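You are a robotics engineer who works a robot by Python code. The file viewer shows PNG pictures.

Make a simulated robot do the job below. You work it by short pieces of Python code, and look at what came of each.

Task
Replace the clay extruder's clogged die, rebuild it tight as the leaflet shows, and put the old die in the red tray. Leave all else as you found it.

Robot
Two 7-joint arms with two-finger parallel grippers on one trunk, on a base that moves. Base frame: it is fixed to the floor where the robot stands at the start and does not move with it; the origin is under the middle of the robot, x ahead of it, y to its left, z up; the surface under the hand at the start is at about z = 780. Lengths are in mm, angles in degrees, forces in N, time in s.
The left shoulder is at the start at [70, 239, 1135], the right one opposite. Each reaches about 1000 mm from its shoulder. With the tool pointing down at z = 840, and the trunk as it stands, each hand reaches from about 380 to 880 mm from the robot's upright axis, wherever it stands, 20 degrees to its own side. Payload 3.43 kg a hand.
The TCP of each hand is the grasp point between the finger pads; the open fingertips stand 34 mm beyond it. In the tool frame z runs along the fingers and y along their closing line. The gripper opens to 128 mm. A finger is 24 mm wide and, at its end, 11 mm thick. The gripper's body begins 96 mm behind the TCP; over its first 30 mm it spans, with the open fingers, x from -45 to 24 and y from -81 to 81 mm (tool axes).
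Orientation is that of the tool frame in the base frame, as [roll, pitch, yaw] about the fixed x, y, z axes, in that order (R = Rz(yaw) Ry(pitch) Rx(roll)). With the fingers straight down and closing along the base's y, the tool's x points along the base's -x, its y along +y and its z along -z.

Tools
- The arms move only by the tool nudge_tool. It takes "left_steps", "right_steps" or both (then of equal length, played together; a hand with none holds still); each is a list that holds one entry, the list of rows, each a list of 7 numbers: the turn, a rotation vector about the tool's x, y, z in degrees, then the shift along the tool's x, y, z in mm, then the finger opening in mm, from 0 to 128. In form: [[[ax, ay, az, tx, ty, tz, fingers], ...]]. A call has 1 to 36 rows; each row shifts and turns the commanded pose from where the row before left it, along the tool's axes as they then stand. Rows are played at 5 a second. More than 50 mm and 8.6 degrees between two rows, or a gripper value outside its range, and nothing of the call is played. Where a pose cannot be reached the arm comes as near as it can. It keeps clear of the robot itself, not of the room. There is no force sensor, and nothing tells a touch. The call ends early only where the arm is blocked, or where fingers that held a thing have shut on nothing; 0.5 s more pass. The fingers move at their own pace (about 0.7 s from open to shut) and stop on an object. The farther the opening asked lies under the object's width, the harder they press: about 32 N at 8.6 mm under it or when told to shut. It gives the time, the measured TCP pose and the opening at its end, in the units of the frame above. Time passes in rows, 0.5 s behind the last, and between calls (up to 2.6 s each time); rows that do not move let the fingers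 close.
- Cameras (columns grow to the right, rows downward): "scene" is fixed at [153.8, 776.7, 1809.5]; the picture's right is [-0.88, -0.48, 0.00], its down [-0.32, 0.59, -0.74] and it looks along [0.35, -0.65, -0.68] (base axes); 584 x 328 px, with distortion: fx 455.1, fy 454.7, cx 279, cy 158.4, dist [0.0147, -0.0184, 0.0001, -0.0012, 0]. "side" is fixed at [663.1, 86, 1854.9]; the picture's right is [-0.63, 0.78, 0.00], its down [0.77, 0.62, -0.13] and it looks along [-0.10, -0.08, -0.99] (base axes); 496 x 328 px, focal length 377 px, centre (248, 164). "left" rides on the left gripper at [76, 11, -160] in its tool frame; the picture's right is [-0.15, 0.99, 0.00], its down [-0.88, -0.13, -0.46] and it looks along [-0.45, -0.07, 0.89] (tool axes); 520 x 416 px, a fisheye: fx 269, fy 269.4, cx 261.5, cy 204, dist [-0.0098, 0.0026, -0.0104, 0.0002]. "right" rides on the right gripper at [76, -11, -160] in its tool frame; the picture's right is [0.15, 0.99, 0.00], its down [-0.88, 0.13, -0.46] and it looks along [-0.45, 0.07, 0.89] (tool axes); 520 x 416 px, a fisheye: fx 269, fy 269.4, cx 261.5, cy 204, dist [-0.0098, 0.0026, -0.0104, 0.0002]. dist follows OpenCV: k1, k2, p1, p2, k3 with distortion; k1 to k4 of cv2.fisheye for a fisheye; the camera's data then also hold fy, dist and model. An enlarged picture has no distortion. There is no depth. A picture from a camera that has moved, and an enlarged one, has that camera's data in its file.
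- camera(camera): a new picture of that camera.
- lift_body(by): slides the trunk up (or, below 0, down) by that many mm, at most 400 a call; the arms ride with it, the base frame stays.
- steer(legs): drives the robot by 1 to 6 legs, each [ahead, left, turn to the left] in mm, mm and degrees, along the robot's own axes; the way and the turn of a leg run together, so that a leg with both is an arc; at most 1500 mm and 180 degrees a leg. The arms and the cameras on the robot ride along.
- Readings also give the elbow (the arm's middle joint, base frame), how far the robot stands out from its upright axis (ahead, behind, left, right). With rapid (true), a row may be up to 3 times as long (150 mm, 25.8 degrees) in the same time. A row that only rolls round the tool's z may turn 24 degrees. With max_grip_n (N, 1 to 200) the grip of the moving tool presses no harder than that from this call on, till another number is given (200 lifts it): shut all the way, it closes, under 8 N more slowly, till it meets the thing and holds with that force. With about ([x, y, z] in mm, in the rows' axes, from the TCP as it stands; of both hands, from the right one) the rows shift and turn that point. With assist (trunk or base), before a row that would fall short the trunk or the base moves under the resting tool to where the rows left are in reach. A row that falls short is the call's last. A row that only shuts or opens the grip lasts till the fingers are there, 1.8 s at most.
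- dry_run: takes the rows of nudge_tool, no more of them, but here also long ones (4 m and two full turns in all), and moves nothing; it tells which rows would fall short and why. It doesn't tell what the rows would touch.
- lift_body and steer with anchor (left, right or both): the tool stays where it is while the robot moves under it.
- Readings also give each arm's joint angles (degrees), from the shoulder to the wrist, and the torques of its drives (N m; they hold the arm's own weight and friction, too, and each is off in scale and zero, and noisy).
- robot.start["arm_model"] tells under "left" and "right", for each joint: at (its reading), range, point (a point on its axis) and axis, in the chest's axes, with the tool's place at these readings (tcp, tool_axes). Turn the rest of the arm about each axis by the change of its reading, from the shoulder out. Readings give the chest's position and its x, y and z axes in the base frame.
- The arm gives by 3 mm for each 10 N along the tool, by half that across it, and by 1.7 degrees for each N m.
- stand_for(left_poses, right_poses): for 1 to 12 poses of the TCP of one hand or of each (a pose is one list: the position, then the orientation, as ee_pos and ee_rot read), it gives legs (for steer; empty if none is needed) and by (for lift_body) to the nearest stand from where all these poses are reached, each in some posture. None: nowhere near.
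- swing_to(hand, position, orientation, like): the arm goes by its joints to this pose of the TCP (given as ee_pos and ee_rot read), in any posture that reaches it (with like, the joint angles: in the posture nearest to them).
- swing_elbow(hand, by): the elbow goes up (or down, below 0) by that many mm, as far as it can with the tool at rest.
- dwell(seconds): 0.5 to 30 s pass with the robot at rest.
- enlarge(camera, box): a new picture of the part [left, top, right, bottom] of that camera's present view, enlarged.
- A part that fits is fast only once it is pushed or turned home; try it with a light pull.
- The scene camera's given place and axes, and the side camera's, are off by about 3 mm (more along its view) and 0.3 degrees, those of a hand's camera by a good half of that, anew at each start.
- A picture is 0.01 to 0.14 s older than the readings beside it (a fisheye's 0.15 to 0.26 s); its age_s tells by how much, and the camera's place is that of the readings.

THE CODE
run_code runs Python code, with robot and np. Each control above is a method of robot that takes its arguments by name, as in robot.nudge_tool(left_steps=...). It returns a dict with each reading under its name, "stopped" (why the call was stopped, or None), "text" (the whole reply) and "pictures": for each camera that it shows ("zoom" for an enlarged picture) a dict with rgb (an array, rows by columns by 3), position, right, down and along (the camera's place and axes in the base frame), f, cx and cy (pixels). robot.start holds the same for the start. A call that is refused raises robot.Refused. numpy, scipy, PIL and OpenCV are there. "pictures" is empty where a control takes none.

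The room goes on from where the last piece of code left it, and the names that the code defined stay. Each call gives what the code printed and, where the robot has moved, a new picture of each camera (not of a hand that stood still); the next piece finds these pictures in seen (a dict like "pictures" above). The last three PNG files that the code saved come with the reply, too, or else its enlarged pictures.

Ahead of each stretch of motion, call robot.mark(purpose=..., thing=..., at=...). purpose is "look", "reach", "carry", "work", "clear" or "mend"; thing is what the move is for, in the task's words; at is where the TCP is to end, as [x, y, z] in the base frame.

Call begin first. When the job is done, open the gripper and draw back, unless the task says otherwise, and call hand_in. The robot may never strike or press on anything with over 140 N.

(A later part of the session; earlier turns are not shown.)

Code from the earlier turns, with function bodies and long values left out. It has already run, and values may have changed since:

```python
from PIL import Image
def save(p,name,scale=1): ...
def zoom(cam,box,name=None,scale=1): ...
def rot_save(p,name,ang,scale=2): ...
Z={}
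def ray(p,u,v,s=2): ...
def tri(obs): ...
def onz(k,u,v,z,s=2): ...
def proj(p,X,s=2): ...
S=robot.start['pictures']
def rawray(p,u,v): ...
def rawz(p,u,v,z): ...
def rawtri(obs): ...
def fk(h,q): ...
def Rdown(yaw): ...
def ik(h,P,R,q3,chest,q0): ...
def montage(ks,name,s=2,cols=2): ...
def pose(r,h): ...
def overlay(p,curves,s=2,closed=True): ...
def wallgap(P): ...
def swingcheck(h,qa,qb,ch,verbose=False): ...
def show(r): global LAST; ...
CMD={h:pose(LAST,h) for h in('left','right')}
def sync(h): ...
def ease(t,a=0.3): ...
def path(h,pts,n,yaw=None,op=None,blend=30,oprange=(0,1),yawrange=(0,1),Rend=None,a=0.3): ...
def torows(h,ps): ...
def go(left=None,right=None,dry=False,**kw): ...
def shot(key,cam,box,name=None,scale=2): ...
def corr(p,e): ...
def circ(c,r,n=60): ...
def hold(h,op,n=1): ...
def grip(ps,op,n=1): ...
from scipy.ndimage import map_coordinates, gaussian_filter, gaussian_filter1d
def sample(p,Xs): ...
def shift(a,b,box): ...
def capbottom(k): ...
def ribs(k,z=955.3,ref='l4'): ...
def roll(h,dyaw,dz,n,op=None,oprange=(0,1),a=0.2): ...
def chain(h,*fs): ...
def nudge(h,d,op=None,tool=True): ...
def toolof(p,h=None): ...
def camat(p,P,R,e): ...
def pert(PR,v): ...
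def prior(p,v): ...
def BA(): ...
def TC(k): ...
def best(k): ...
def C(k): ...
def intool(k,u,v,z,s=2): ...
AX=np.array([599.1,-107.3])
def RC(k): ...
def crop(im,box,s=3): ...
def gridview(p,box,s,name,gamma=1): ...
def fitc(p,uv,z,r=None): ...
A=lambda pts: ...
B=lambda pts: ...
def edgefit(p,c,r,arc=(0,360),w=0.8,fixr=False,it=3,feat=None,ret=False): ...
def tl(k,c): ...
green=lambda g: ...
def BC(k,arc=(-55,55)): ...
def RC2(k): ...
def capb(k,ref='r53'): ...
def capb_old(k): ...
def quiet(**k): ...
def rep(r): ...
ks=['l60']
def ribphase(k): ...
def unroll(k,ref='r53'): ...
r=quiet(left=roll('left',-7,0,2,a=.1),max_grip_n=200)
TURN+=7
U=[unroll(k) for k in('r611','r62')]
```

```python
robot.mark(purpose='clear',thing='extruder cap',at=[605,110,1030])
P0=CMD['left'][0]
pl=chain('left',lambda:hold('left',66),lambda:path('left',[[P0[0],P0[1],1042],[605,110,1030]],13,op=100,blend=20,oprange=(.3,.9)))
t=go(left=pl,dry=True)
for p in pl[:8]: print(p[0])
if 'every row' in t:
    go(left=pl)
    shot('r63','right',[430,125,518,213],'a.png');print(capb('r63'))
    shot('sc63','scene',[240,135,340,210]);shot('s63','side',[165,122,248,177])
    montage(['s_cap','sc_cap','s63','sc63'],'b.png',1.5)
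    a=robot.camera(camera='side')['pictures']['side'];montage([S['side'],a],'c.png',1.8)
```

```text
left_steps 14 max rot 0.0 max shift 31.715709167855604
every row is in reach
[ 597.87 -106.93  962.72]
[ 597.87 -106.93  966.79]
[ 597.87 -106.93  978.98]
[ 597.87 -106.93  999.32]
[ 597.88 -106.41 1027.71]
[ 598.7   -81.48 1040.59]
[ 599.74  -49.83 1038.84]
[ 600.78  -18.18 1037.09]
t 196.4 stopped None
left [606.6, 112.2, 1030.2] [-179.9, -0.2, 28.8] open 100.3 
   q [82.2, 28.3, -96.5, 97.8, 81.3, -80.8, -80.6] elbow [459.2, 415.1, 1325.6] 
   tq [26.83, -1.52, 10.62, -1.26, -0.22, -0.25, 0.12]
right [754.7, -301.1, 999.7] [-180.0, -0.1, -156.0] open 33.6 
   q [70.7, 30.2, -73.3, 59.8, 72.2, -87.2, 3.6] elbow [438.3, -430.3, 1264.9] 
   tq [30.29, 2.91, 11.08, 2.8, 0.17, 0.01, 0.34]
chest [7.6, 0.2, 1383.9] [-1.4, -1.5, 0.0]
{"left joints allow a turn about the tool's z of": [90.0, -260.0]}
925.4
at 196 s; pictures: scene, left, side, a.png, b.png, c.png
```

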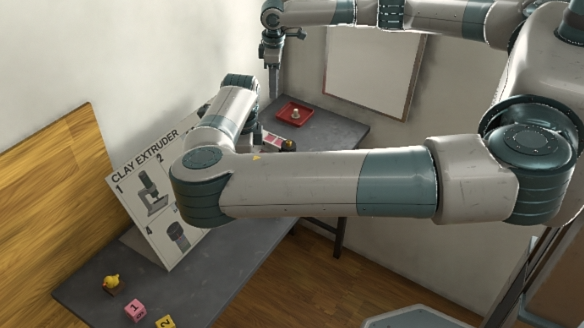

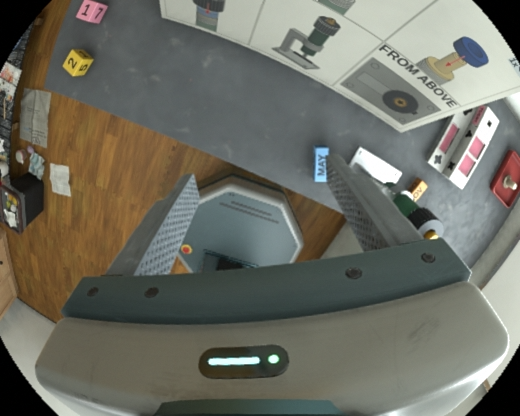

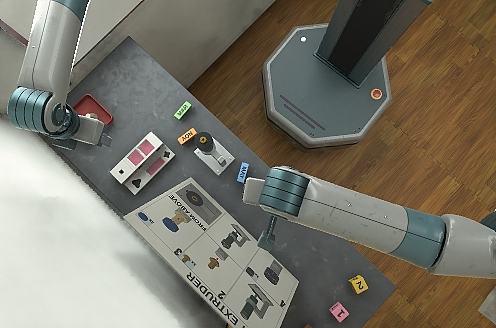

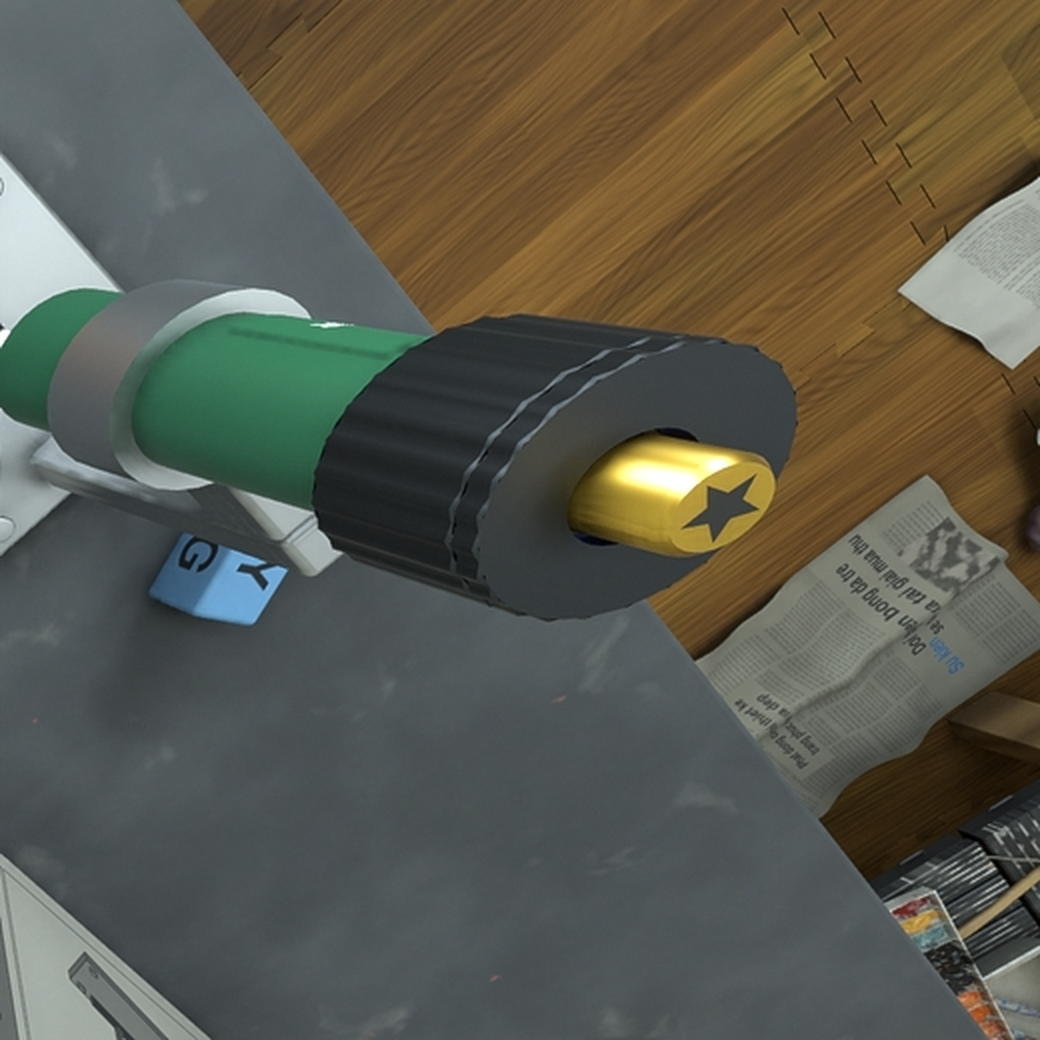

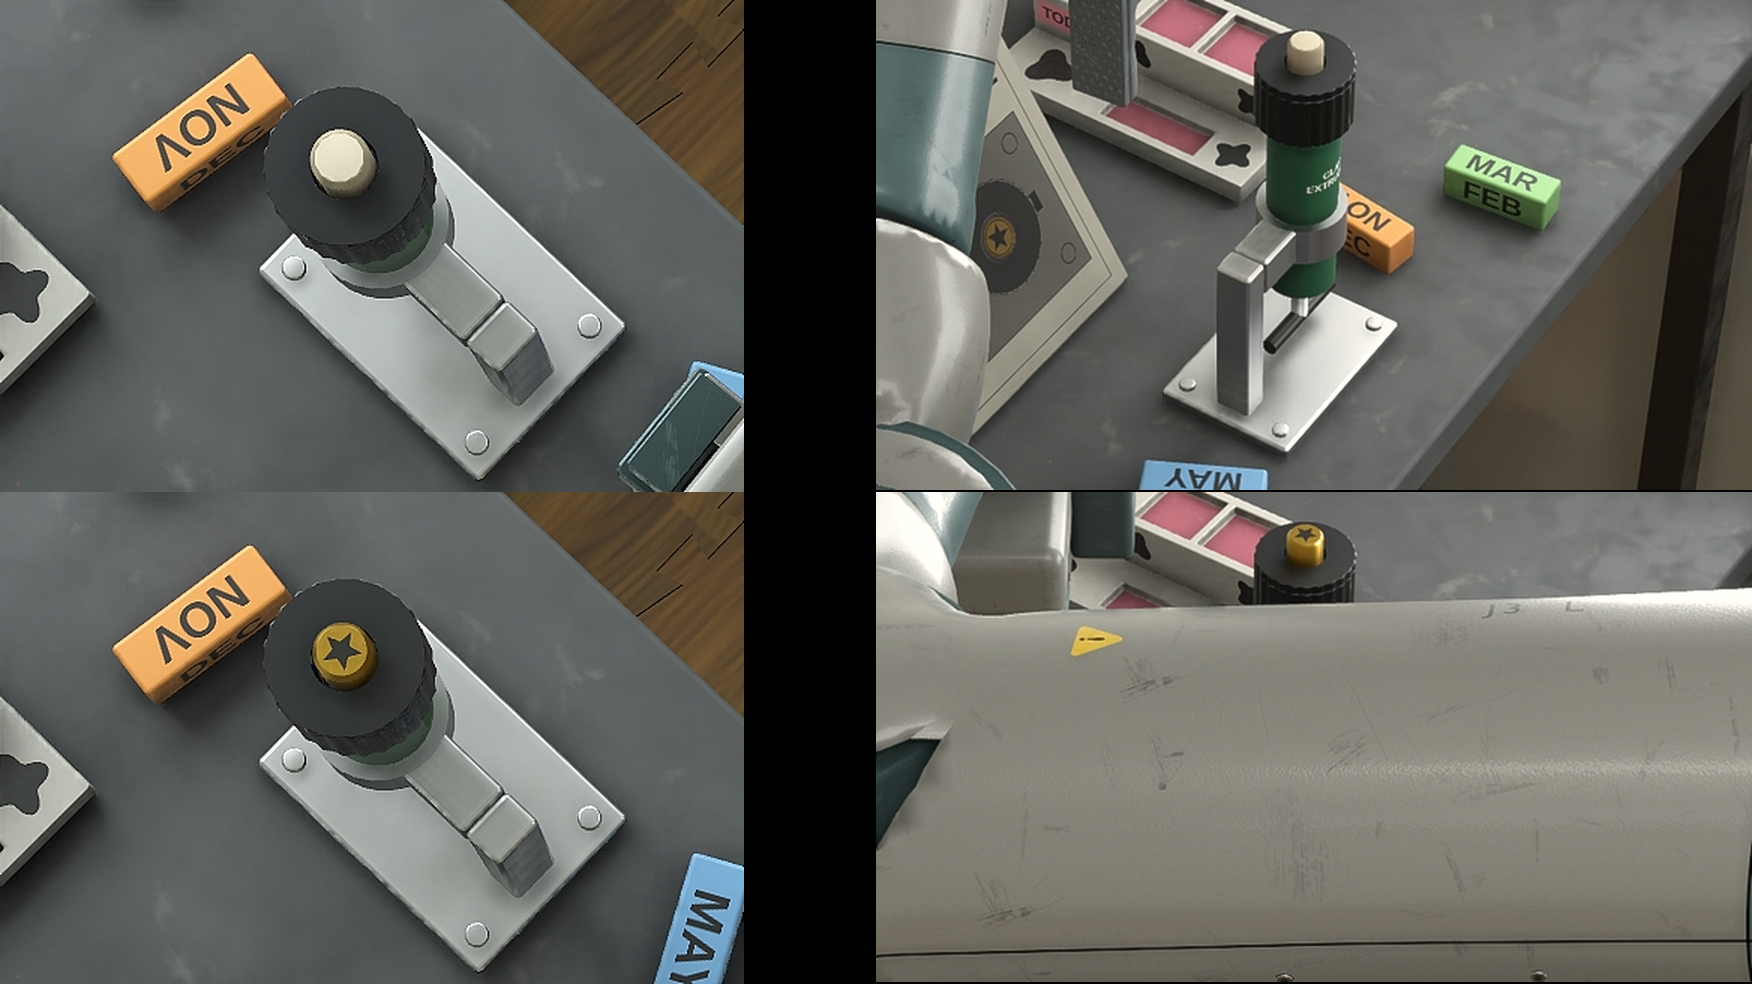

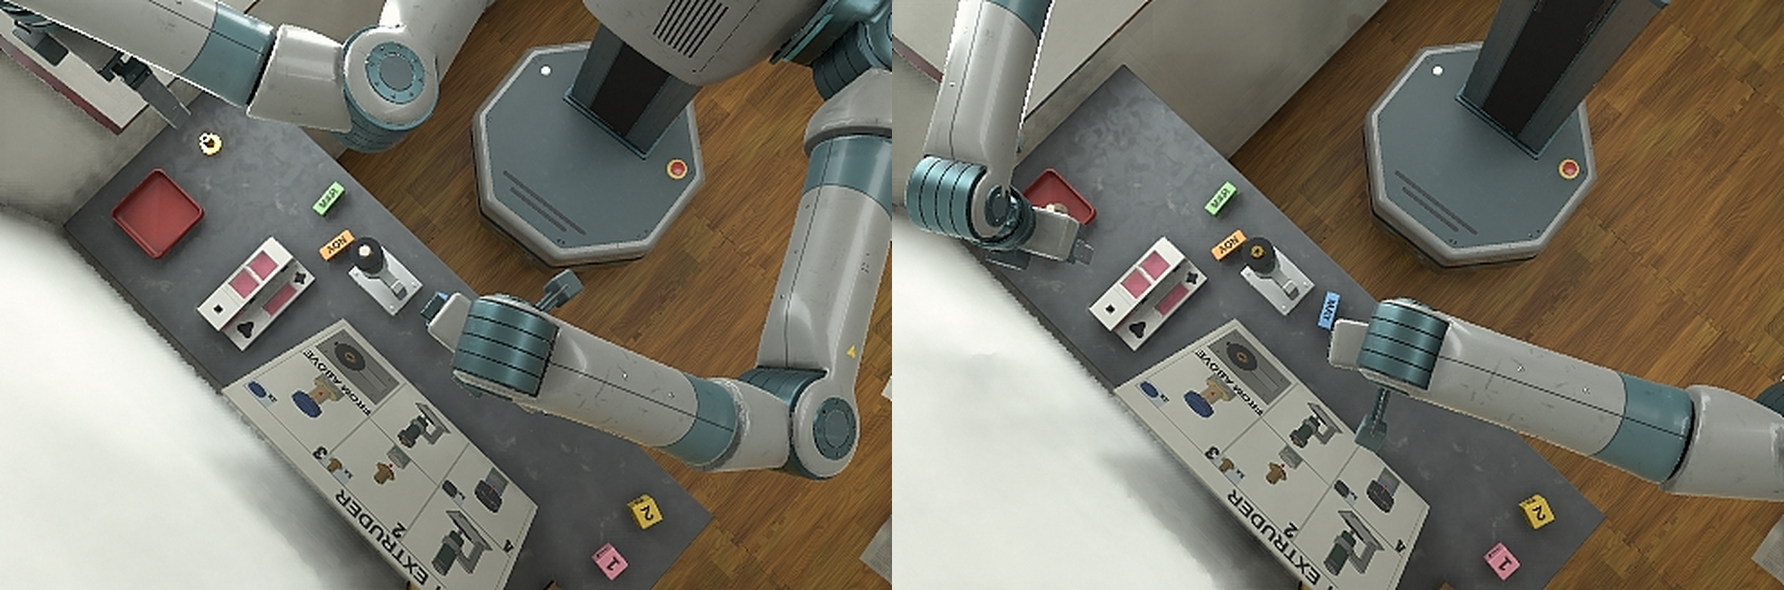

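Request:
hand_in()

```text
Handed in.
```

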